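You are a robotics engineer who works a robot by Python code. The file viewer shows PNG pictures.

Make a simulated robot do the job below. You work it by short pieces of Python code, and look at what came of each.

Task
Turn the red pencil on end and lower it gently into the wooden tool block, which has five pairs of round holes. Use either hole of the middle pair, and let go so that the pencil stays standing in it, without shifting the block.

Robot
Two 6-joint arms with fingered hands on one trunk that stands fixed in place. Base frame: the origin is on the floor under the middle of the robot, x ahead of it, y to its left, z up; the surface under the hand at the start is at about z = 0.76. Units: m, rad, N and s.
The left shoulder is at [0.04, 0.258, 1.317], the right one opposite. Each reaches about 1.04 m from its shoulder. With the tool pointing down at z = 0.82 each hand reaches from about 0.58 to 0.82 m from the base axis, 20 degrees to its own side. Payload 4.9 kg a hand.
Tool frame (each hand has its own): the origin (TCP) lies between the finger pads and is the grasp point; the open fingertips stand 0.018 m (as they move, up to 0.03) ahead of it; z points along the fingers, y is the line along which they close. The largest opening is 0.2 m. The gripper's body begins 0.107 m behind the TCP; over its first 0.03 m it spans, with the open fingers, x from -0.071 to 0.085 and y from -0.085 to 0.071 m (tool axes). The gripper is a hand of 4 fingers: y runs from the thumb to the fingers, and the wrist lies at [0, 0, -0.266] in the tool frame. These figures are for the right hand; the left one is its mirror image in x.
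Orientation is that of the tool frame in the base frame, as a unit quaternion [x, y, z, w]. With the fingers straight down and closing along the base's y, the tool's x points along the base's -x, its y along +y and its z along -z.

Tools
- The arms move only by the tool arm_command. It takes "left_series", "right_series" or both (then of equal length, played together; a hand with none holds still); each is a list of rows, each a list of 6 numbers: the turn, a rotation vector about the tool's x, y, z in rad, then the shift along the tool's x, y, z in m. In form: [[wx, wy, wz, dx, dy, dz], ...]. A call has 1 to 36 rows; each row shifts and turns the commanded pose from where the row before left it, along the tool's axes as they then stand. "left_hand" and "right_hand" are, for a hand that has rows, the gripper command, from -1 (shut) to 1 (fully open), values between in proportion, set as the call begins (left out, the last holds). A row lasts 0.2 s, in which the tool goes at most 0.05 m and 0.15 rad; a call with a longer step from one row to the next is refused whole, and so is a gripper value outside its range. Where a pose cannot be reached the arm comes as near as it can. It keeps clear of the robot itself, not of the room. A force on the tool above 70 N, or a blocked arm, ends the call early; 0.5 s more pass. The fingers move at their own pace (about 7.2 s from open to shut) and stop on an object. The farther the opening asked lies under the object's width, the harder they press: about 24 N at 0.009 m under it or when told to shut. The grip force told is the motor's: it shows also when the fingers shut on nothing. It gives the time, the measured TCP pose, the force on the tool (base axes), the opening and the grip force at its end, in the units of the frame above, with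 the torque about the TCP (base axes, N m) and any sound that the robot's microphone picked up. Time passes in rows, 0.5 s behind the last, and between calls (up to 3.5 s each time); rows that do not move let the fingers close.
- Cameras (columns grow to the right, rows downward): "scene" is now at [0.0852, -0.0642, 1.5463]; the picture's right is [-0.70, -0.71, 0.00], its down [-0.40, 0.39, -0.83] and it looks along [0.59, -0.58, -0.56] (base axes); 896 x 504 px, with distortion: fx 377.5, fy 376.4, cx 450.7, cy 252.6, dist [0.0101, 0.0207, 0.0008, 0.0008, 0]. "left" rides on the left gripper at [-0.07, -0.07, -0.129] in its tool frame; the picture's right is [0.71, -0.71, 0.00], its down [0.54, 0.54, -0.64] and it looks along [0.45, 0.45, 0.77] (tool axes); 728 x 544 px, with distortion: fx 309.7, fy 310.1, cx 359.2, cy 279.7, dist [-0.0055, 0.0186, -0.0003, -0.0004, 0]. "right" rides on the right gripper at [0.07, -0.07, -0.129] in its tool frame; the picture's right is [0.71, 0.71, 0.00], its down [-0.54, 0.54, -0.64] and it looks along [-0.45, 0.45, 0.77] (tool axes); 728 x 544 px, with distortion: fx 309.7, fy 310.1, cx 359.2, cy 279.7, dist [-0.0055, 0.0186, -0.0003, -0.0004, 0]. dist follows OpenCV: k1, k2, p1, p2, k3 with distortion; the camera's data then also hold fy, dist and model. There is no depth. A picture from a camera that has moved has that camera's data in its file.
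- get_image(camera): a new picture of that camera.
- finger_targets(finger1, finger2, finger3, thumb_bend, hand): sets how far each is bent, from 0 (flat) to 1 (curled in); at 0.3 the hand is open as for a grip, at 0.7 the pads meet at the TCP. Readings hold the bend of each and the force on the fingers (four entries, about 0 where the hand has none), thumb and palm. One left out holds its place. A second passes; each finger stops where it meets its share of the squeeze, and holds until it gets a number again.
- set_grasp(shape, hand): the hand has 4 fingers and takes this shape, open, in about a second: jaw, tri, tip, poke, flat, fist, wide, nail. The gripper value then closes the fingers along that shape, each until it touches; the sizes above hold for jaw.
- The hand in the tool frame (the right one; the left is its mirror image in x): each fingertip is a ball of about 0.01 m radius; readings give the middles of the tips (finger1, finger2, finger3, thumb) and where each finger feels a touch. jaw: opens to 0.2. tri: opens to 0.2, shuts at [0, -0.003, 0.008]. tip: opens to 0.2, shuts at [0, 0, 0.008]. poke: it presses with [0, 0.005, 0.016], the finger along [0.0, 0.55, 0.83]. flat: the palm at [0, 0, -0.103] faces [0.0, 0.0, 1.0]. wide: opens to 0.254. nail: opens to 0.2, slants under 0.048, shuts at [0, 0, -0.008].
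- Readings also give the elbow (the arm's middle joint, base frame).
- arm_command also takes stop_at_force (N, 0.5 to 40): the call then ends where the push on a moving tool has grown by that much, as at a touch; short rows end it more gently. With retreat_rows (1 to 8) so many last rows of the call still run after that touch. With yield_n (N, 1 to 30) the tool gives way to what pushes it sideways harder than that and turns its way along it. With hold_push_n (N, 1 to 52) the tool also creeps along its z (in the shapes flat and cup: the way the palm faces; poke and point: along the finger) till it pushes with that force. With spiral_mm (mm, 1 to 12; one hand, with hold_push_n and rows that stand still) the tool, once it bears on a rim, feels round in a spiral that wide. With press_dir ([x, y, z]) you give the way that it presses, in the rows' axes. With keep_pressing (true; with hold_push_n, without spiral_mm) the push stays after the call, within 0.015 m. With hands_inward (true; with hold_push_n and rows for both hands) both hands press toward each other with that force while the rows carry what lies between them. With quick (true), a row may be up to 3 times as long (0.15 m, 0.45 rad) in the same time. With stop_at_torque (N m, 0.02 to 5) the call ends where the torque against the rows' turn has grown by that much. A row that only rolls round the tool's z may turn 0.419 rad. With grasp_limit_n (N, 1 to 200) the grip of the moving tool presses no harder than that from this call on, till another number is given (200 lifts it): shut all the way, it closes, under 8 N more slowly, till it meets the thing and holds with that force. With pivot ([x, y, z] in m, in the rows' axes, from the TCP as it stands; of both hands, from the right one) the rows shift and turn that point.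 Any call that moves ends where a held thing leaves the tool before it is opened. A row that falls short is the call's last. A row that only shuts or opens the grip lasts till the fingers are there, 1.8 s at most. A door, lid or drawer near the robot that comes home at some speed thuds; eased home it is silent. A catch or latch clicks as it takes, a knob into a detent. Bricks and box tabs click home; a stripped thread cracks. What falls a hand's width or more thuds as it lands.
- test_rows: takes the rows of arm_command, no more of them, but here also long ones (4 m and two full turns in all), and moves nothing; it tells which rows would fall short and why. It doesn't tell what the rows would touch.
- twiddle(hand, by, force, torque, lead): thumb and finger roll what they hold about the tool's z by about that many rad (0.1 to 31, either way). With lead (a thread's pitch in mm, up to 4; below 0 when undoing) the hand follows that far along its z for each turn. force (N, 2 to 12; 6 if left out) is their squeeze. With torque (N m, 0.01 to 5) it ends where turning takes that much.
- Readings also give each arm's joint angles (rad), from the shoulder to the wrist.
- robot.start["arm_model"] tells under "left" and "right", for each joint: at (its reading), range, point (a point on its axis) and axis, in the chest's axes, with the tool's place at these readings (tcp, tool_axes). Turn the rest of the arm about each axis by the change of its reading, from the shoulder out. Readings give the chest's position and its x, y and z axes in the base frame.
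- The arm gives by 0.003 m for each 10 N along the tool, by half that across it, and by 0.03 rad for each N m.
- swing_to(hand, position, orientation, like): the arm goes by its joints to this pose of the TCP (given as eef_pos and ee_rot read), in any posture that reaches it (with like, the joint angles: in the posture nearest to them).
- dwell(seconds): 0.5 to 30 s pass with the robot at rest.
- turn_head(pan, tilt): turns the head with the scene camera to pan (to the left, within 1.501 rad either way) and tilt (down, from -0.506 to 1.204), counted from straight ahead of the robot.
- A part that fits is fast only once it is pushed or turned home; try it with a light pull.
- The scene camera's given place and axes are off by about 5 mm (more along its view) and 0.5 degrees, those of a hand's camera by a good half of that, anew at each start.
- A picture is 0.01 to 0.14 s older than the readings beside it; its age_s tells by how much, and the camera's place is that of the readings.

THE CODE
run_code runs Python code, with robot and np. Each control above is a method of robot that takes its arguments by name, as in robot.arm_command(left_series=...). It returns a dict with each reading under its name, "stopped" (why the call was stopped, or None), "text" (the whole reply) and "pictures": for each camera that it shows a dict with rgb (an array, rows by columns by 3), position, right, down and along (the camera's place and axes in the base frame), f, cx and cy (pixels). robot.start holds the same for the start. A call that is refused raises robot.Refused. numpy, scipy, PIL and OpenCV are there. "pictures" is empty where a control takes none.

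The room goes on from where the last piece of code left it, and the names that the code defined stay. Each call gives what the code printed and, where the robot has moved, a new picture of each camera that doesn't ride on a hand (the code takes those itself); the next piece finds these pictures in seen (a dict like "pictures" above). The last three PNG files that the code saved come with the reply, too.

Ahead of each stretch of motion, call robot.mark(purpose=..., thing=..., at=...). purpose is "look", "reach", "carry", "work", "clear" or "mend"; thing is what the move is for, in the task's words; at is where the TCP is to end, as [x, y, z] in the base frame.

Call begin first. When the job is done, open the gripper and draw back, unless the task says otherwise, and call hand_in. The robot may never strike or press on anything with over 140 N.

Request:
begin()

```text
The code runs in /workdir/runs/start0.
time_s: 0.0
left_eef_pos: [0.7346, 0.2577, 1.003]
left_ee_rot: [0.0, 1.0, 0.0, 0.0]
left_wrist_force: [-0.5, 0.0, 0.3]
left_torque: [0.03, 0.02, 0.02]
left_width: 0.1994
left_finger_force: 0.0
left_shape: jaw
left_bend: [0.3, 0.3, 0.3, 0.3]
left_finger forces: [0.1, 0.0, 0.0, 0.0, 0.0, 0.0]
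left_fingertips: [[-0.1097, -0.0003, 0.008], [-0.0009, 0.1105, 0.0082], [0.1095, 0.0, 0.0082], [0.0001, -0.1102, 0.0077]]
left_joint angles: [0.951, 0.0, 0.0, 1.063, 1.99, 2.704, -2.723]
left_elbow: [0.3643, 0.2594, 1.1276]
right_eef_pos: [0.4859, -0.5526, 1.0021]
right_ee_rot: [0.262, 0.965, 0.0, 0.0]
right_wrist_force: [-0.5, -0.5, 0.3]
right_torque: [0.0, -0.02, 0.0]
right_width: 0.1997
right_finger_force: 0.0
right_shape: jaw
right_bend: [0.3, 0.3, 0.3, 0.3]
right_finger forces: [0.0, 0.1, 0.0, 0.1, 0.0, 0.0]
right_fingertips: [[0.1084, 0.0, 0.0082], [0.0008, 0.1083, 0.0078], [-0.109, -0.0003, 0.0087], [-0.0001, -0.1109, 0.0075]]
right_joint angles: [-0.41, 1.995, 0.0, 1.775, -1.593, 1.276, 1.958]
right_elbow: [0.1285, -0.5953, 1.4446]
chest position: [0.0002, 0.0003, 1.3166]
chest axes: [[1.0, 0.0, 0.0], [0.0, 1.0, 0.0], [0.0, 0.0, 1.0]]
head pan, tilt: [-0.777, 0.595]
at 0 s; pictures: scene
```

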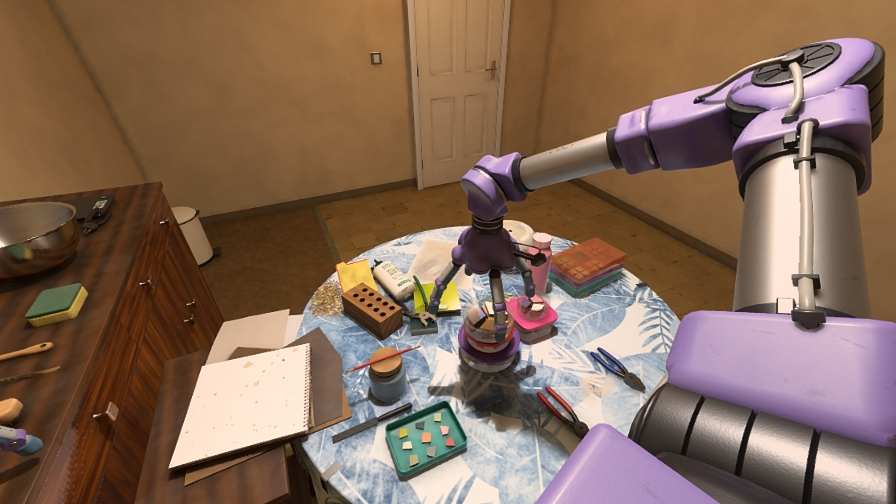

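```python
from PIL import Image
import cv2
print(robot.start.keys())
print(robot.start['arm_model'])
S=robot.get_image(camera='scene')
print(S.keys(), S['text'])
sc=S['pictures']['scene']
print({k:v for k,v in sc.items() if k!='rgb'})
def crop(p,box,s,name):
    im=Image.fromarray(p['rgb']).crop(box)
    im=im.resize((int(im.width*s),int(im.height*s)),Image.LANCZOS); im.save(name)
crop(sc,(290,240,530,440),5,'a.png')
r=robot.get_image(camera='right')['pictures']['right']
print({k:v for k,v in r.items() if k!='rgb'})
crop(r,(0,0,728,544),1.6,'b.png')
l=robot.get_image(camera='left')['pictures']['left']
crop(l,(0,0,728,544),1,'c.png')
```

```text
dict_keys(['stopped', 'text', 'time_s', 'left_eef_pos', 'left_ee_rot', 'left_wrist_force', 'left_torque', 'left_width', 'left_finger_force', 'left_shape', 'left_bend', 'left_finger forces', 'left_fingertips', 'left_joint angles', 'left_elbow', 'right_eef_pos', 'right_ee_rot', 'right_wrist_force', 'right_torque', 'right_width', 'right_finger_force', 'right_shape', 'right_bend', 'right_finger forces', 'right_fingertips', 'right_joint angles', 'right_elbow', 'chest position', 'chest axes', 'head pan, tilt', 'pictures', 'arm_model'])
{'left': {'at': [0.95173, 0.0, 0.0, 1.06256, 1.9902, 2.70317, -2.72219], 'range': [[-1.15192, 2.96706], [-0.40143, 2.56563], [0.0, 0.0], [0.03491, 2.51327], [-2.86234, 2.86234], [-2.86234, 2.86234], [-3.00197, 3.00197]], 'point': [[0.04, 0.1817, 0.0], [0.04, 0.2581, 0.0], [0.1312, 0.2581, -0.065], [0.3629, 0.2581, -0.1899], [0.492, 0.2581, -0.1649], [0.7363, 0.2581, -0.0488], [0.7363, 0.2581, -0.1038]], 'axis': [[0.0, -1.0, 0.0], [0.5803, 0.0, 0.8144], [0.0, 0.0, 0.0], [0.0, -1.0, 0.0], [-0.9033, 0.0, -0.429], [-0.7911, 0.3525, 0.4998], [-0.0003, 0.0002, 1.0]], 'slides': [False, False, False, False, False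, False, False], 'tcp': [0.7364, 0.2581, -0.3145], 'tool_axes': [[-1.0, -0.0002, -0.0003], [-0.0002, 1.0, -0.0002], [0.0003, -0.0002, -1.0]]}, 'right': {'at': [-0.41085, 1.99526, 0.0, 1.775, -1.59331, 1.27636, 1.95878], 'range': [[-1.15192, 2.96706], [-0.40143, 2.56563], [0.0, 0.0], [0.03491, 2.51327], [-2.86234, 2.86234], [-2.86234, 2.86234], [-3.00197, 3.00197]], 'point': [[0.04, -0.1817, 0.0], [0.04, -0.2581, 0.0], [0.0584, -0.3601, 0.0423], [0.1314, -0.5982, 0.1278], [0.2528, -0.6039, 0.0777], [0.4866, -0.5539, -0.0488], [0.4866, -0.5539, -0.1038]], 'axis': [[0.0, -1.0, 0.0], [-0.9168, 0.0, 0.3994], [0.0, 0.0, 0.0], [0.364, 0.4118, 0.8354], [0.8643, 0.1849, -0.4677], [0.1248, 0.8569, -0.5001], [0.0, 0.0001, -1.0]], 'slides': [False, False, False, False, False, False, False], 'tcp': [0.4867, -0.5538, -0.3146], 'tool_axes': [[-0.8615, 0.5077, 0.0], [0.5077, 0.8615, 0.0001], [0.0, 0.0001, -1.0]]}}
dict_keys(['stopped', 'text', 'taken', 'pictures']) taken
{'position': array([ 0.0852, -0.0642,  1.5463]), 'right': array([-0.7014, -0.7128,  0.    ]), 'down': array([-0.3997,  0.3934, -0.8279]), 'along': array([ 0.5901, -0.5807, -0.5608]), 'f': 377.5, 'cx': 450.7, 'cy': 252.6, 'fy': 376.4, 'dist': array([0.0101, 0.0207, 0.0008, 0.0008, 0.    ]), 'model': 'radial', 'age_s': 0.078}
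{'position': array([ 0.3919, -0.5778,  1.1291]), 'right': array([-2.491e-01,  9.685e-01,  7.000e-04]), 'down': array([0.7422, 0.1905, 0.6426]), 'along': array([ 0.6222,  0.1605, -0.7663]), 'f': 309.7, 'cx': 359.2, 'cy': 279.7, 'fy': 310.1, 'dist': array([-0.0055,  0.0186, -0.0003, -0.0004,  0.    ]), 'model': 'radial', 'age_s': 0.081}
at 0 s; pictures: a.png, b.png, c.png
```

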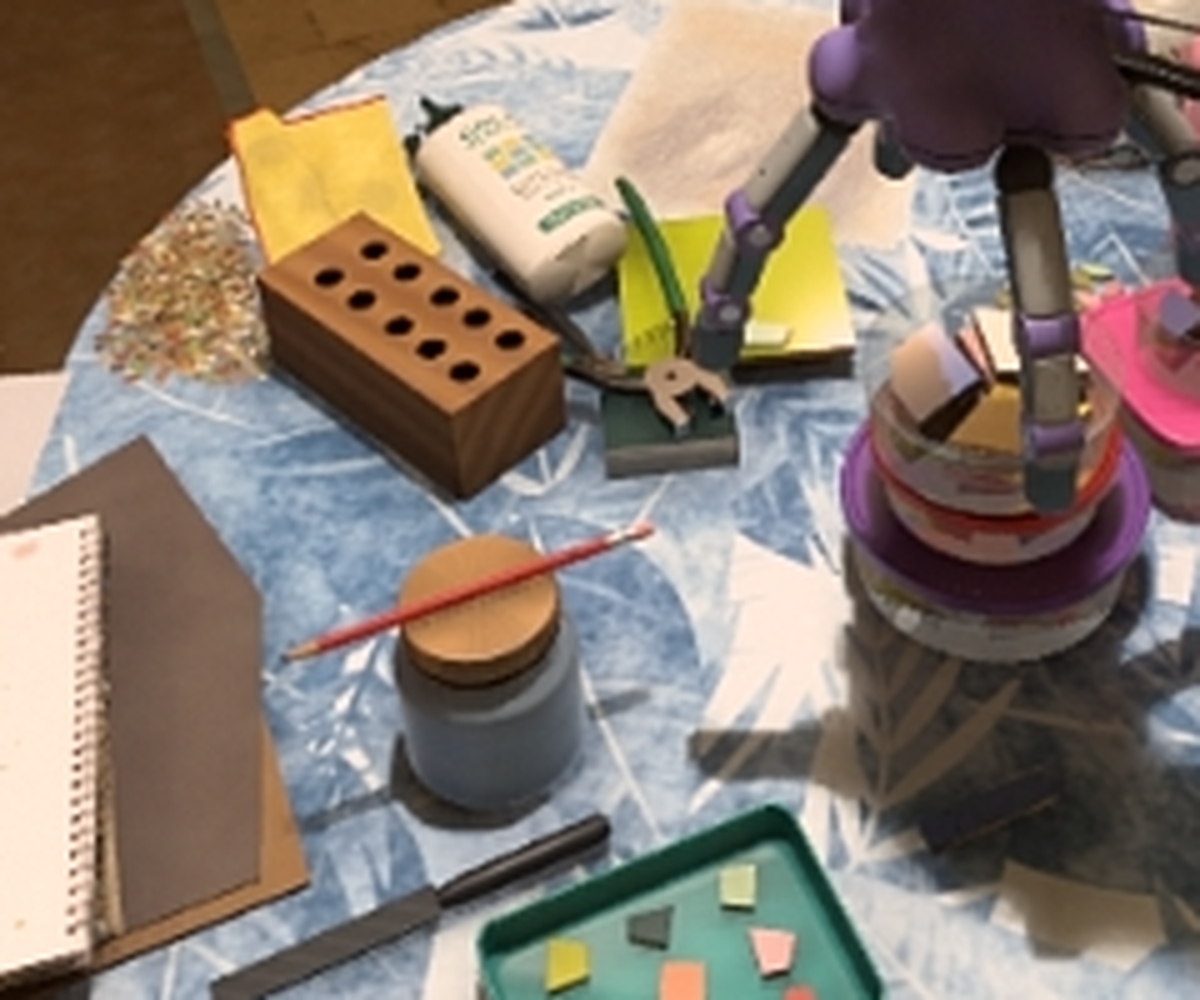

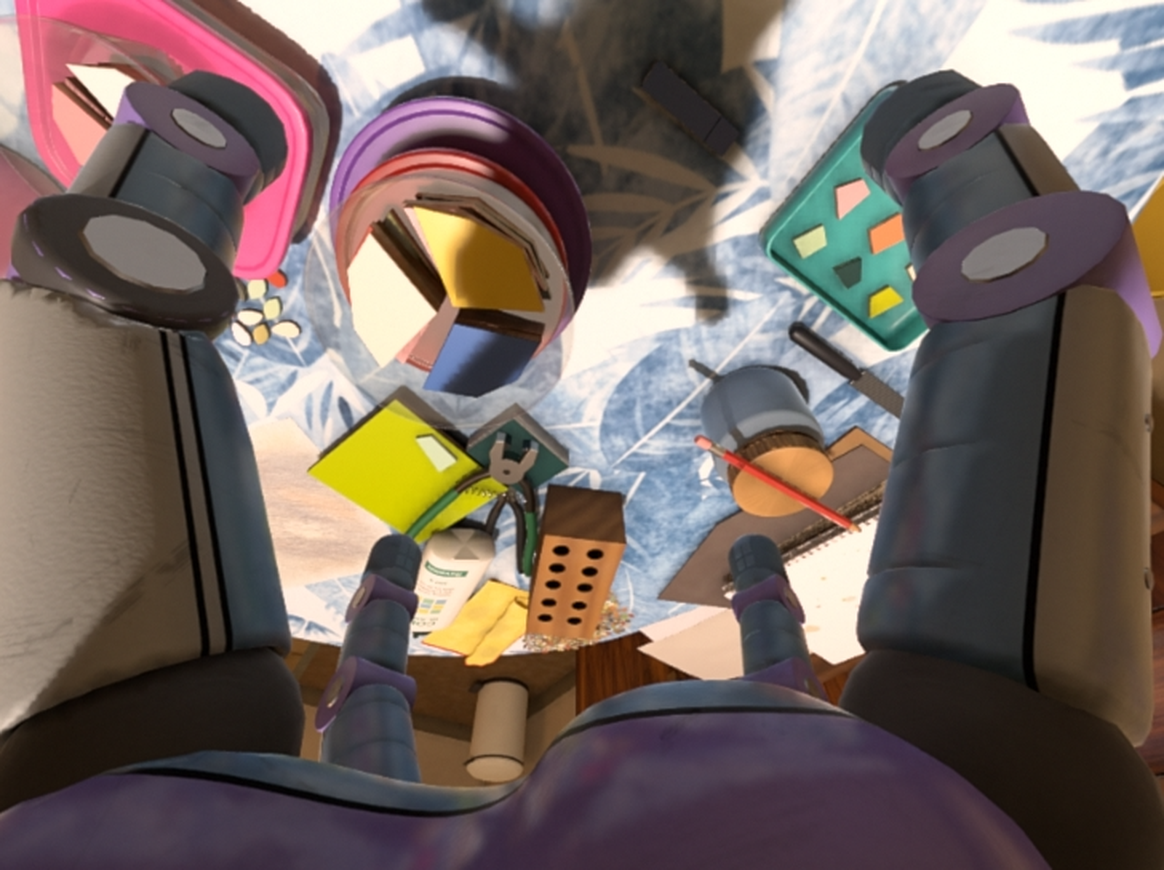

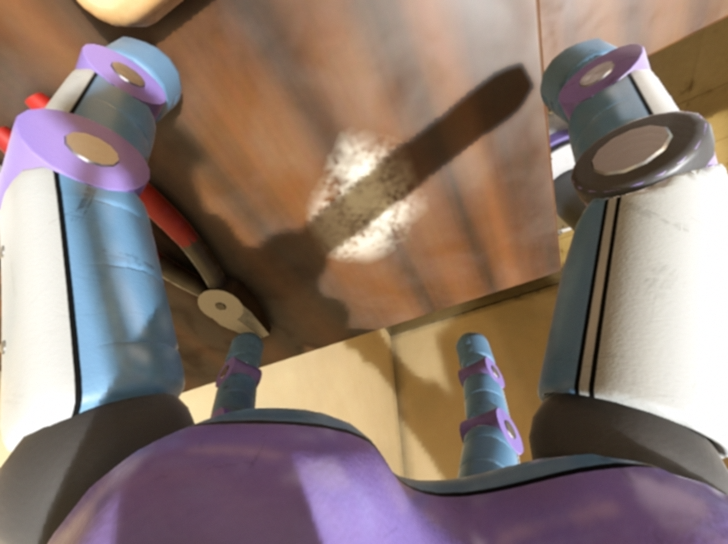

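```python
crop(sc,(335,275,415,345),12,'a.png')
crop(r,(320,295,400,410),9,'b.png')
crop(r,(420,215,550,345),8,'c.png')
```

```text
at 0 s; pictures: a.png, b.png, c.png
```

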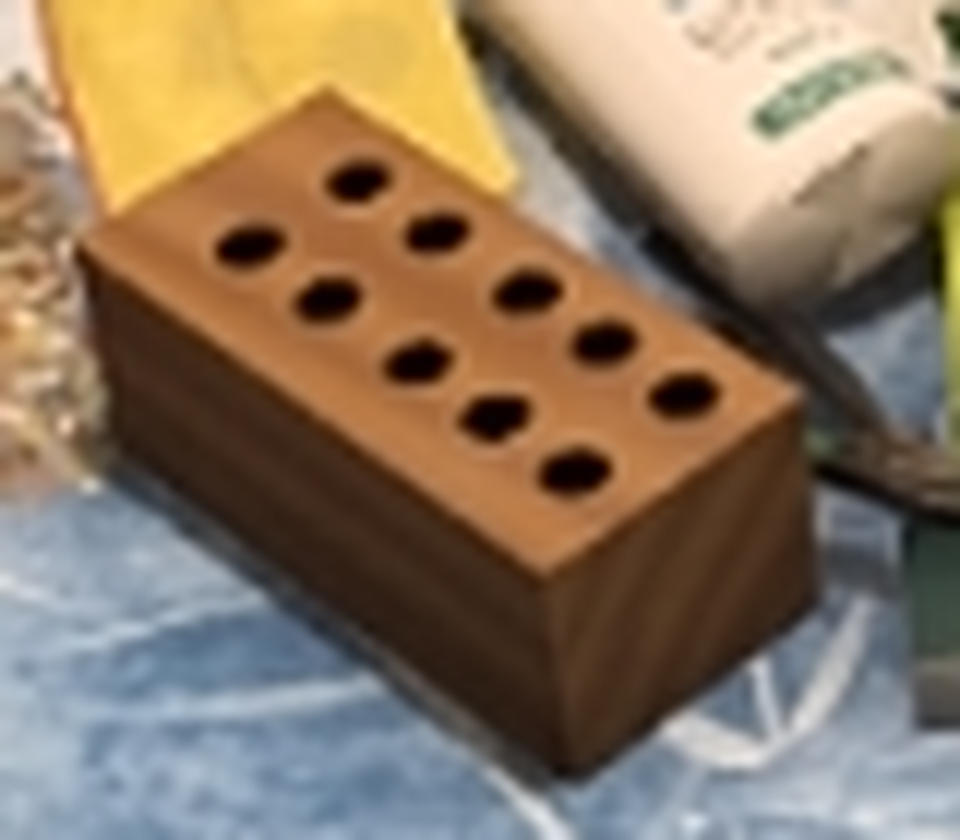

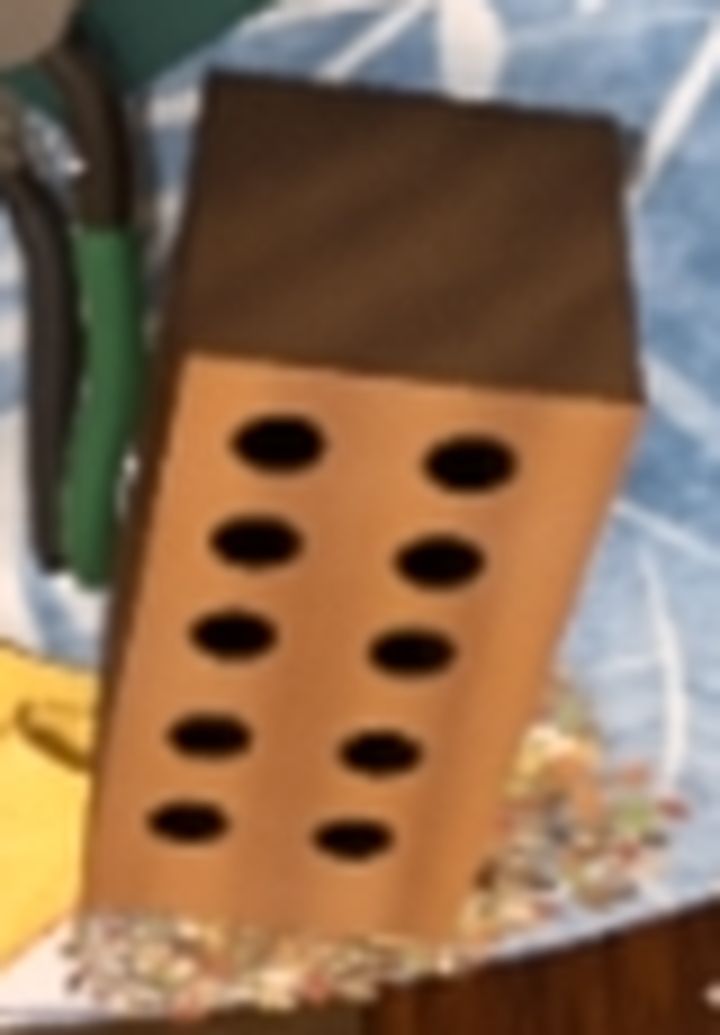

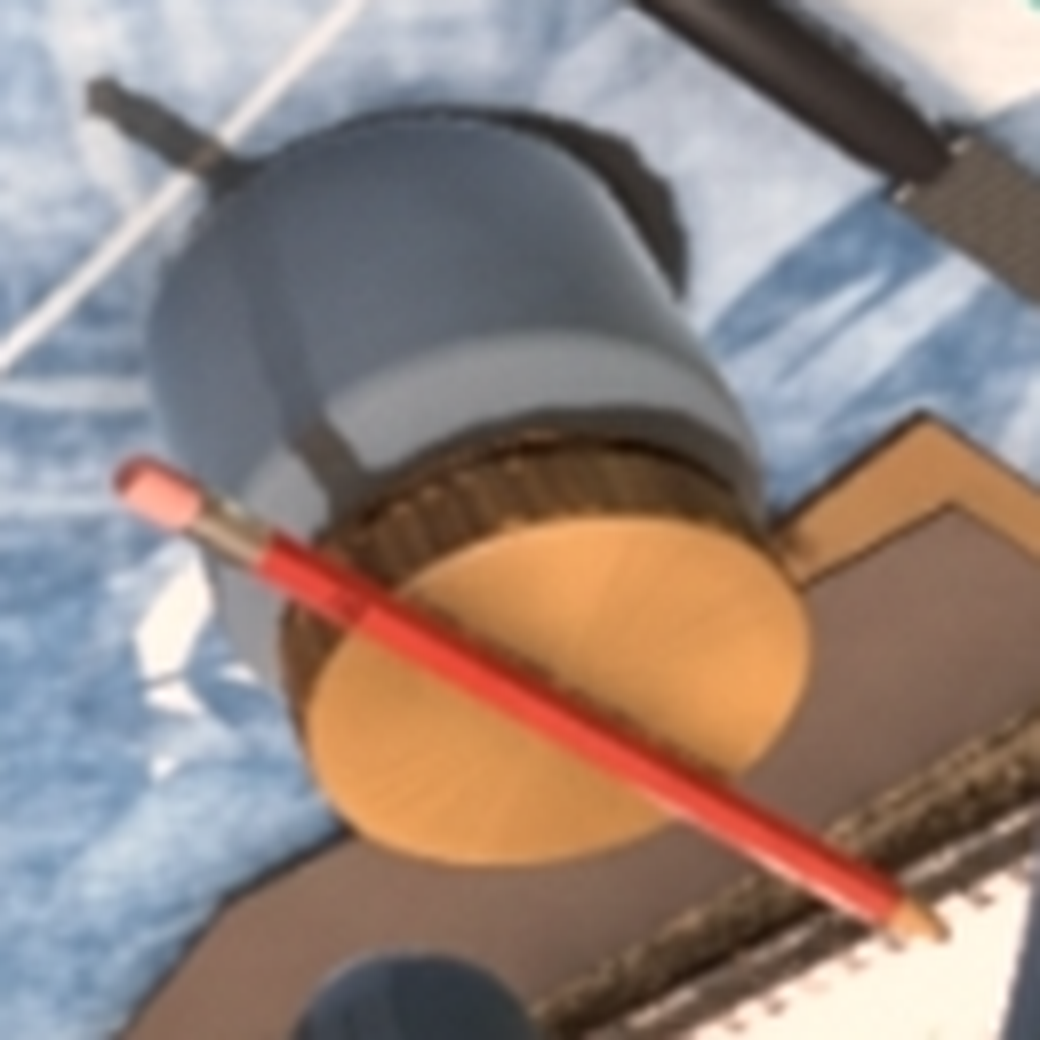

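```python
crop(sc,(340,335,430,410),12,'a.png')
```

```text
at 0 s; pictures: a.png
```

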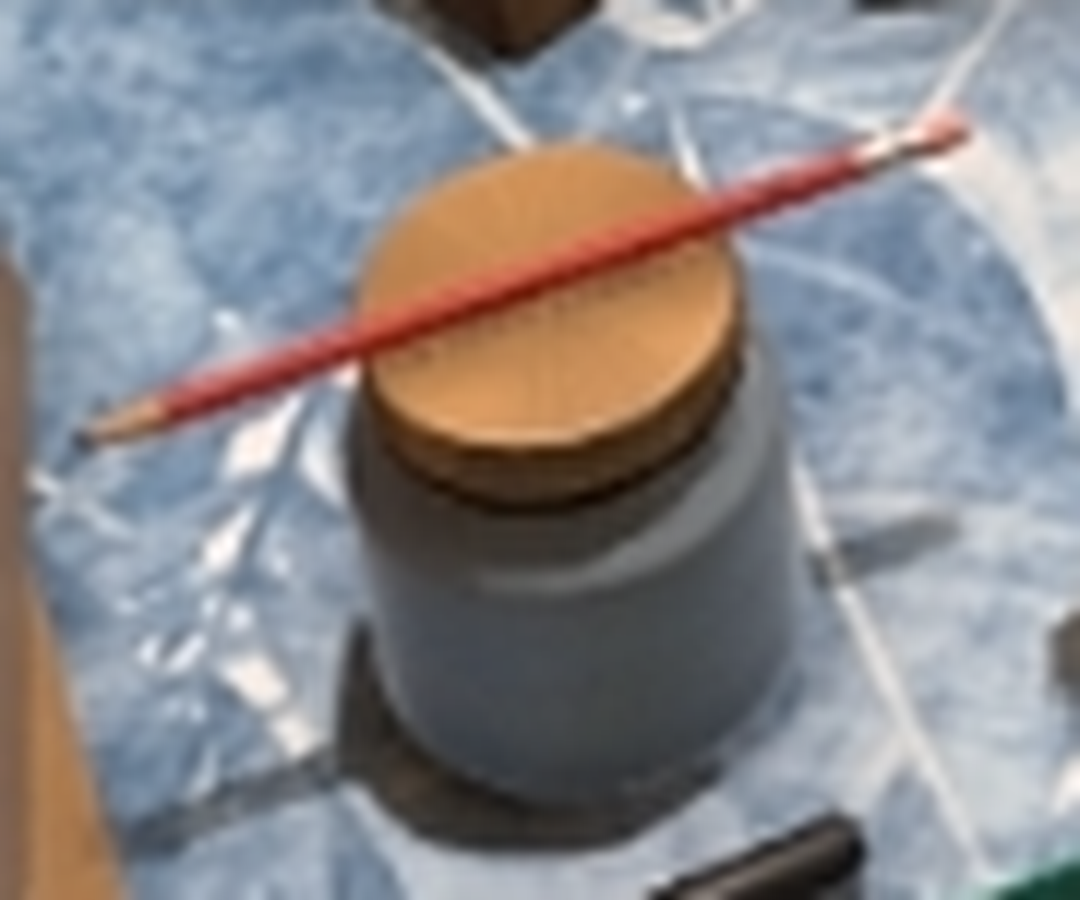

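```python
np.set_printoptions(precision=4,suppress=True,linewidth=150)
from scipy.spatial.transform import Rotation as Rot
def K(p): return np.array([[p['f'],0,p['cx']],[0,p['fy'],p['cy']],[0,0,1.]])
def ray(p,uv):
    n=cv2.undistortPoints(np.array([[uv]],float),K(p),np.array(p['dist'],float))[0,0]
    d=n[0]*p['right']+n[1]*p['down']+p['along']
    return np.array(p['position']),d/np.linalg.norm(d)
def proj(p,X):
    X=np.atleast_2d(X)-p['position']
    C=np.stack([X@p['right'],X@p['down'],X@p['along']],1)
    return cv2.projectPoints(C,np.zeros(3),np.zeros(3),K(p),np.array(p['dist'],float))[0][:,0]
def tri(*obs):
    A=np.zeros((3,3));b=np.zeros(3);rs=[]
    for p,uv in obs:
        o,d=ray(p,uv);M=np.eye(3)-np.outer(d,d);A+=M;b+=M@o;rs.append((o,M))
    X=np.linalg.solve(A,b)
    return X,[round(float(np.linalg.norm(M@(X-o))),4) for o,M in rs]
def onz(p,uv,z):
    o,d=ray(p,uv);return o+d*(z-o[2])/d[2]
def px(x0,y0,s,u,v): return (x0+u/s-.5,y0+v/s-.5)
hs=[(684,395),(604,343),(526,292),(437,232),(357,181),(574,471),(494,417),(418,362),(327,300),(249,246)]
hr=[(279,443),(256,541),(233,634),(209,736),(188,821),(469,464),(440,562),(411,652),(380,752),(353,838)]
H0=[]
for a,b in zip(hs,hr):
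    X,e=tri((sc,px(335,275,12,*a)),(r,px(320,295,9,*b)));H0.append(X);print(X,e)
print('corners')
for a,b in [((802,393),(188,353)),((543,578),(643,405)),((818,603),(209,72)),((570,780),(617,118))]:
    print(*tri((sc,px(335,275,12,*a)),(r,px(320,295,9,*b))))
print('pencil')
for a,b in [((968,127),(125,475)),((860,160),(268,555)),((165,408),(893,905)),((78,438),(950,935)),((550,293),(560,690))]:
    print(*tri((sc,px(340,335,12,*a)),(r,px(420,215,8,*b))))
```

```text
[ 0.7595 -0.4966  0.8311] [0.0003, 0.0003]
[ 0.7871 -0.4942  0.8309] [0.0002, 0.0002]
[ 0.8152 -0.4919  0.8308] [0.0003, 0.0003]
[ 0.8479 -0.4892  0.8312] [0.0001, 0.0001]
[ 0.8784 -0.4867  0.8306] [0.0001, 0.0001]
[ 0.7574 -0.4638  0.8305] [0.0005, 0.0005]
[ 0.7849 -0.4613  0.8307] [0.0005, 0.0005]
[ 0.8123 -0.4593  0.831 ] [0.0003, 0.0003]
[ 0.8457 -0.4564  0.8308] [0.0001, 0.0001]
[ 0.8755 -0.454   0.8311] [0.0002, 0.0002]
corners
[ 0.7406 -0.5164  0.8312] [0.0002, 0.0002]
[ 0.7359 -0.4395  0.8293] [0.0009, 0.0009]
[ 0.7413 -0.5154  0.7642] [0.0006, 0.0006]
[ 0.7362 -0.4394  0.7633] [0.0004, 0.0004]
pencil
[ 0.5756 -0.4446  0.8656] [0.0012, 0.0012]
[ 0.581  -0.4219  0.8698] [0.0012, 0.0012]
[ 0.6248 -0.294   0.8688] [0.0007, 0.0007]
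[ 0.6305 -0.2793  0.8676] [0.0002, 0.0002]
[ 0.6016 -0.3629  0.8619] [0.0003, 0.0003]
at 0 s; pictures: none, as the robot has not moved
```

```python
from scipy.optimize import least_squares
# lid outline
pts=[onz(r,px(420,215,8,*a),0.864) for a in [(310,725),(400,592),(600,517),(750,548),(808,650),(740,775),(500,864),(370,828)]]
def circ(P):
    P=np.array(P)[:,:2];s=least_squares(lambda c:np.linalg.norm(P-c[:2],axis=1)-c[2],[*P.mean(0),.04]);return s.x,np.abs(s.fun).max()
for z in (.86,.864,.868):
    print(z,circ([onz(r,px(420,215,8,*a),z) for a in [(310,725),(400,592),(600,517),(750,548),(808,650),(740,775),(500,864),(370,828)]]),
     circ([onz(sc,px(340,335,12,*a),z) for a in [(360,300),(430,190),(580,143),(690,185),(733,280),(660,400),(520,445),(400,405)]]))
# container stack
for z in (.82,.84,.86):
    print('purple',z,circ([onz(r,px(0,0,1.6,*a),z) for a in [(332,200),(380,118),(460,96),(550,140),(592,240)]]),
      circ([onz(sc,px(290,240,5,*a),z) for a in [(840,480),(880,570),(990,615),(1100,580),(1150,490)]]))
for z in (.88,.9,.92,.94):
    print('top',z,circ([onz(r,px(0,0,1.6,*a),z) for a in [(303,300),(340,385),(450,430),(545,400),(575,330)]]),
      circ([onz(sc,px(290,240,5,*a),z) for a in [(865,370),(900,430),(990,458),(1090,425),(1125,370)]]))
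AM=robot.start['arm_model']['right']; CH=np.array(robot.start['chest position'])
q0=np.array(AM['at']); RG=np.array(AM['range'])
def fk(q,pts=False):
    R=np.eye(3);t=np.zeros(3);P=[]
    for i in range(7):
        p=np.array(AM['point'][i]);P.append(R@p+t+CH)
        if i==2: continue
        a=np.array(AM['axis'][i]);a/=np.linalg.norm(a)
        Ri=Rot.from_rotvec(a*(q[i]-q0[i])).as_matrix()
        t=t+R@(p-Ri@p);R=R@Ri
    out=(R@np.array(AM['tcp'])+t+CH,R@np.array(AM['tool_axes']).T)
    return (*out,np.array(P)) if pts else out
J=[0,1,3,4,5,6]
def ik(p,R,qs):
    def f(x):
        q=np.zeros(7);q[J]=x;pp,RR=fk(q)
        return np.r_[pp-p,0.3*Rot.from_matrix(RR@R.T).as_rotvec()]
    s=least_squares(f,np.clip(np.array(qs)[J],RG[J,0]+1e-4,RG[J,1]-1e-4),bounds=(RG[J,0],RG[J,1]))
    q=np.zeros(7);q[J]=s.x;return q,np.linalg.norm(s.fun)
def Rtool(az,tilt):
    # az: azimuth of tool x; tilt>0: z leans toward az
    az=np.radians(az);t=np.radians(tilt);u=np.array([np.cos(az),np.sin(az),0]);Z=np.array([0,0,1.])
    x=np.cos(t)*u+np.sin(t)*Z;z=np.sin(t)*u-np.cos(t)*Z
    return np.stack([x,np.cross(z,x),z],1)
def follow(keys,q,n=10,show=True):
    for A,B in zip(keys[:-1],keys[1:]):
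        A=np.array(A);B=np.array(B);em=0;dm=0
        for s in np.linspace(0,1,n+1)[1:]:
            k=A+(B-A)*s;qn,e=ik(k[:3],Rtool(k[3],k[4]),q);em=max(em,e);dm=max(dm,np.abs(qn-q).max());q=qn
        if show: print(B,'q',q.round(2),'err %.4f step %.2f'%(em,dm),'elbow',fk(q,1)[2][3].round(2))
    return q
st=[.4859,-.5526,1.002,149.5,0]
print('tip down')
follow([st,[.585,-.41,.93,71.6,40],[.585,-.41,.868,71.6,40],[.585,-.41,.95,71.6,40],[.812,-.459,1.0,140,-50],[.812,-.459,.9,140,-50]],q0)
print('eraser down')
follow([st,[.618,-.315,.93,251.6,40],[.618,-.315,.868,251.6,40],[.618,-.315,.95,251.6,40],[.812,-.459,1.0,170,-50],[.812,-.459,.9,170,-50]],q0)
```

```text
0.86 (array([ 0.6056, -0.3606,  0.0362]), np.float64(0.0006089232313894188)) (array([ 0.6038, -0.3637,  0.0357]), np.float64(0.0006468624563103556))
0.864 (array([ 0.6024, -0.3638,  0.0357]), np.float64(0.0005998719754309809)) (array([ 0.6008, -0.3619,  0.0355]), np.float64(0.0006430923122943202))
0.868 (array([ 0.5992, -0.367 ,  0.0351]), np.float64(0.0005908207195504944)) (array([ 0.5977, -0.3602,  0.0353]), np.float64(0.0006393221683005795))
purple 0.82 (array([ 0.5077, -0.6165,  0.0775]), np.float64(0.001215894020736727)) (array([ 0.5047, -0.6114,  0.0795]), np.float64(0.0031085155716251006))
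purple 0.84 (array([ 0.5002, -0.614 ,  0.0724]), np.float64(0.0011372208382768312)) (array([ 0.4931, -0.5963,  0.0773]), np.float64(0.0030229169060604216))
purple 0.86 (array([ 0.4927, -0.6115,  0.0674]), np.float64(0.0010585476566285085)) (array([ 0.4816, -0.5812,  0.0751]), np.float64(0.0029373182415041166))
top 0.88 (array([ 0.5294, -0.6182,  0.0726]), np.float64(0.002880990140233075)) (array([ 0.5271, -0.6312,  0.066 ]), np.float64(0.002852622464983162))
top 0.9 (array([ 0.5184, -0.6149,  0.0668]), np.float64(0.0026496782052558843)) (array([ 0.5138, -0.6142,  0.0641]), np.float64(0.002766996698005293))
top 0.92 (array([ 0.5073, -0.6117,  0.061 ]), np.float64(0.002418366271253497)) (array([ 0.5006, -0.5972,  0.0621]), np.float64(0.0026813709328212115))
top 0.94 (array([ 0.4963, -0.6085,  0.0551]), np.float64(0.0021870543374188853)) (array([ 0.4873, -0.5801,  0.0601]), np.float64(0.002595745167437588))
tip down
[ 0.585 -0.41   0.93  71.6   40.   ] q [-0.98  2.34  0.    1.49  0.09  0.93  2.29] err 0.0000 step 0.27 elbow [ 0.27 -0.53  1.43]
[ 0.585 -0.41   0.868 71.6   40.   ] q [-1.15  2.41  0.    1.41  0.29  0.93  2.12] err 0.0026 step 0.02 elbow [ 0.31 -0.51  1.4 ]
[ 0.585 -0.41   0.95  71.6   40.   ] q [-0.92  2.32  0.    1.52  0.02  0.94  2.35] err 0.0000 step 0.03 elbow [ 0.26 -0.53  1.44]
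[  0.812  -0.459   1.    140.    -50.   ] q [-0.85  2.57  0.    1.51 -1.62  0.2   3.  ] err 0.1443 step 0.34 elbow [ 0.3  -0.46  1.5 ]
[  0.812  -0.459   0.9   140.    -50.   ] q [-1.06  2.57  0.    1.39 -1.5   0.03  3.  ] err 0.1666 step 0.02 elbow [ 0.33 -0.46  1.44]
eraser down
[  0.618  -0.315   0.93  251.6    40.   ] q [-0.69  2.57  0.    2.   -1.59  0.72  0.92] err 0.2361 step 0.31 elbow [ 0.26 -0.46  1.54]
[  0.618  -0.315   0.868 251.6    40.   ] q [-0.81  2.57  0.    1.96 -1.66  0.63  1.04] err 0.2443 step 0.01 elbow [ 0.29 -0.46  1.51]
[  0.618  -0.315   0.95  251.6    40.   ] q [-0.65  2.57  0.    2.01 -1.57  0.76  0.88] err 0.2431 step 0.02 elbow [ 0.26 -0.46  1.55]
[  0.812  -0.459   1.    170.    -50.   ] q [-0.93  2.57  0.    1.58  2.65  0.32 -1.7 ] err 0.2103 step 1.56 elbow [ 0.31 -0.46  1.48]
[  0.812  -0.459   0.9   170.    -50.   ] q [-1.13  2.57  0.    1.49  2.37  0.46 -1.48] err 0.0775 step 0.03 elbow [ 0.34 -0.46  1.42]
at 0 s; pictures: none, as the robot has not moved
```

```python
import time
AX=[np.array(a)/max(np.linalg.norm(a),1e-9) for a in AM['axis']];PT=[np.array(p) for p in AM['point']]
KK=[np.array([[0,-a[2],a[1]],[a[2],0,-a[0]],[-a[1],a[0],0]]) for a in AX];K2=[k@k for k in KK]
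TC=np.array(AM['tcp']);TA=np.array(AM['tool_axes']).T;I3=np.eye(3)
def fkj(q):
    R=I3;t=np.zeros(3);P=[];A=[]
    for i in J:
        P.append(R@PT[i]+t+CH);A.append(R@AX[i]);d=q[i]-q0[i]
        Ri=I3+np.sin(d)*KK[i]+(1-np.cos(d))*K2[i]
        t=t+R@(PT[i]-Ri@PT[i]);R=R@Ri
    p=R@TC+t+CH;P=np.array(P);A=np.array(A)
    return p,R@TA,np.vstack([np.cross(A,p-P).T,0.3*A.T]),P
def ik(p,R,qs,it=60,lim=False):
    q=np.array(qs,float)
    for _ in range(it):
        pp,RR,Jm,_p=fkj(q)
        e=np.r_[p-pp,0.3*cv2.Rodrigues(R@RR.T)[0][:,0]]
        if np.linalg.norm(e)<1e-5:break
        d=Jm.T@np.linalg.solve(Jm@Jm.T+1e-5*np.eye(6),e);m=np.abs(d).max()
        q[J]+=d*min(1,.4/m)
        if lim:q=np.clip(q,RG[:,0],RG[:,1])
    return q,np.linalg.norm(e)
def margin(q): return np.minimum(q-RG[:,0],RG[:,1]-q)[J].min()
rng=np.random.default_rng(0)
def allik(p,R,n=25):
    out=[]
    for _ in range(n):
        q,e=ik(p,R,rng.uniform(RG[:,0],RG[:,1]));q=(q+np.pi)%(2*np.pi)-np.pi
        if e<1e-4 and margin(q)>-0.15 and not any(np.abs(q-o).max()<.02 for o in out): out.append(q)
    return out
t=time.time()
print('start',[q.round(2) for q in allik(np.array(st[:3]),Rtool(149.5,0))])
for name,p,az in (('tipdown',[.585,-.41,.868],71.6),('erdown',[.618,-.315,.868],251.6)):
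    for a in (0,20,30,40,50):
        print(name,a,[list(q.round(2)[J]) for q in allik(np.array(p),Rtool(az,a))].__repr__().replace('np.float64',''))
for b in (40,50,60,70):
  for phi in (-90,-60,-30,0,30,60,90):
    print('ins',b,phi,[list(q.round(2)[J]) for q in allik(np.array([.812,-.459,.92]),Rtool(phi+180,-b))].__repr__().replace('np.float64','').replace('(','').replace(')',''))
print(time.time()-t)
```

```text
start [array([ 0.19,  1.15,  0.  ,  1.78, -2.8 ,  2.33,  1.44]), array([ 0.19,  1.15,  0.  ,  1.78,  2.06, -2.33,  0.02]), array([-0.41,  1.99,  0.  ,  1.78,  2.25, -1.28, -0.47])]
tipdown 0 [[(0.4), (0.38), (1.56), (2.48), (2.57), (2.42)], [(0.4), (0.38), (1.56), (1.42), (-2.57), (1.36)]]
tipdown 20 [[(0.32), (0.6), (1.53), (1.68), (-2.16), (1.12)], [(-1.05), (2.54), (1.53), (-2.87), (-0.65), (-0.13)], [(0.32), (0.6), (1.53), (-2.96), (2.16), (2.76)], [(-1.05), (2.54), (1.53), (-0.06), (0.65), (2.68)]]
tipdown 30 [[(0.27), (0.68), (1.48), (-2.62), (1.97), (2.82)], [(0.27), (0.68), (1.48), (1.82), (-1.97), (0.97)], [(-1.09), (2.46), (1.48), (0.15), (0.77), (2.37)], [(-1.09), (2.46), (1.48), (-2.6), (-0.77), (-0.37)]]
tipdown 40 [[(-1.16), (2.42), (1.4), (-2.34), (-0.95), (-0.53)], [(-1.16), (2.42), (1.4), (0.3), (0.95), (2.11)], [(0.24), (0.73), (1.4), (-2.34), (1.84), (2.79)], [(0.24), (0.73), (1.4), (1.97), (-1.84), (0.81)]]
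tipdown 50 [[(0.22), (0.74), (1.3), (-2.11), (1.78), (2.69)], [(0.22), (0.74), (1.3), (2.14), (-1.78), (0.66)], [(-1.27), (2.4), (1.3), (-2.09), (-1.18), (-0.6)], [(-1.27), (2.4), (1.3), (0.41), (1.18), (1.89)]]
erdown 0 [[(0.48), (0.13), (1.5), (2.19), (2.62), (-0.77)], [(0.48), (0.13), (1.5), (1.21), (-2.62), (-1.75)]]
erdown 20 [[(0.54), (-0.06), (1.37), (1.59), (2.68), (-0.94)], [(0.54), (-0.06), (1.37), (0.71), (-2.68), (-1.81)]]
erdown 30 [[(0.57), (-0.13), (1.26), (1.41), (2.62), (-0.91)], [(0.57), (-0.13), (1.26), (0.43), (-2.62), (-1.88)]]
erdown 40 [[(0.61), (-0.18), (1.13), (0.19), (-2.57), (-1.9)], [(0.61), (-0.18), (1.13), (1.25), (2.57), (-0.84)]]
erdown 50 [[(0.65), (-0.22), (0.97), (0.0), (-2.54), (-1.88)], [(0.65), (-0.22), (0.97), (1.11), (2.54), (-0.77)]]
ins 40 -90 []
ins 40 -60 [[0.8, 0.08, 0.96, 2.13, 1.64, 2.08], [0.8, 0.08, 0.96, -0.03, -1.64, -0.08]]
ins 40 -30 [[0.61, 0.22, 1.25, 2.61, 1.47, 1.6], [0.61, 0.22, 1.25, 0.31, -1.47, -0.69]]
ins 40 0 [[0.57, 0.39, 1.26, 0.81, -1.37, -1.31]]
ins 40 30 [[0.72, 0.48, 0.97, -2.71, 1.48, 0.31], [0.72, 0.48, 0.97, 1.29, -1.48, -1.98]]
ins 40 60 []
ins 40 90 []
ins 50 -90 []
ins 50 -60 [[0.73, 0.04, 1.0, 1.98, 1.52, 2.21], [0.73, 0.04, 1.0, -0.28, -1.52, -0.05]]
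ins 50 -30 [[0.5, 0.2, 1.34, 2.56, 1.26, 1.75], [0.5, 0.2, 1.34, 0.12, -1.26, -0.69]]
ins 50 0 [[0.45, 0.42, 1.35, 0.78, -1.11, -1.38], [0.45, 0.42, 1.35, -2.97, 1.11, 1.16]]
ins 50 30 [[0.62, 0.52, 1.02, -2.42, 1.29, 0.3], [0.62, 0.52, 1.02, 1.44, -1.29, -2.12]]
ins 50 60 []
ins 50 90 []
ins 60 -90 []
ins 60 -60 [[0.67, 0.0, 1.0, -0.54, -1.4, 0.02], [0.67, 0.0, 1.0, 1.8, 1.4, 2.37]]
ins 60 -30 [[0.42, 0.18, 1.38, 2.48, 1.04, 1.92], [0.42, 0.18, 1.38, -0.1, -1.04, -0.66]]
ins 60 0 [[-1.26, 2.71, 1.39, -0.38, -0.66, 1.88], [0.35, 0.43, 1.39, -2.84, 0.83, 1.24], [0.35, 0.43, 1.39, 0.73, -0.83, -1.47], [-1.26, 2.71, 1.39, 2.42, 0.66, -1.6]]
ins 60 30 [[0.54, 0.55, 1.02, 1.63, -1.12, -2.33], [0.54, 0.55, 1.02, -2.12, 1.12, 0.2]]
ins 60 60 []
ins 60 90 []
ins 70 -90 []
ins 70 -60 [[0.64, -0.02, 0.95, -0.82, -1.3, 0.16], [0.64, -0.02, 0.95, 1.59, 1.3, 2.57]]
ins 70 -30 [[0.35, 0.16, 1.37, -0.4, -0.81, -0.55], [0.35, 0.16, 1.37, 2.32, 0.81, 2.17]]
ins 70 0 [[0.28, 0.43, 1.38, 0.72, -0.53, -1.62], [0.28, 0.43, 1.38, -2.69, 0.53, 1.25]]
ins 70 30 [[0.5, 0.55, 0.97, -1.8, 1.01, -0.0], [0.5, 0.55, 0.97, 1.88, -1.01, -2.6]]
ins 70 60 []
ins 70 90 []
4.485453128814697
at 0 s; pictures: none, as the robot has not moved
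```

```python
p0=np.array(robot.start['right_eef_pos']);R0=Rot.from_quat(robot.start['right_ee_rot']).as_matrix()
def onplane(p,uv,P,n):
    o,d=ray(p,uv);return o+d*((P-o)@n)/(d@n)
for a in [(835,65),(820,115),(748,228),(725,305),(712,355)]:
    print('f2',R0.T@(onplane(sc,px(290,240,5,*a),p0,R0[:,0])-p0))
for a in [(800,695),(775,600),(753,555)]:
    print('f2 r',R0.T@(onplane(r,px(0,0,1.6,*a),p0,R0[:,0])-p0))
print('sponge',[onz(sc,px(290,240,5,*a),.763) for a in [(607,477),(740,465)]],[onz(sc,px(290,240,5,*a),.783) for a in [(605,450),(738,438),(603,390)]])
print('bottle',onz(sc,(535,288),.763))
crop(sc,(420,200,580,380),6,'a.png')
crop(r,(170,40,390,290),4,'b.png')
```

```text
f2 [-0.      0.0574 -0.1284]
f2 [-0.      0.0634 -0.1053]
f2 [ 0.      0.0938 -0.0533]
f2 [ 0.      0.1044 -0.0136]
f2 [0.     0.1108 0.0134]
f2 r [-0.      0.1059 -0.052 ]
f2 r [-0.      0.1135 -0.0119]
f2 r [-0.      0.1066  0.0071]
sponge [array([ 0.6943, -0.5074,  0.763 ]), array([ 0.6488, -0.5666,  0.763 ])] [array([ 0.6952, -0.5082,  0.783 ]), array([ 0.6502, -0.567 ,  0.783 ]), array([ 0.7326, -0.5376,  0.783 ])]
bottle [ 0.5712 -0.9262  0.763 ]
at 0 s; pictures: a.png, b.png
```

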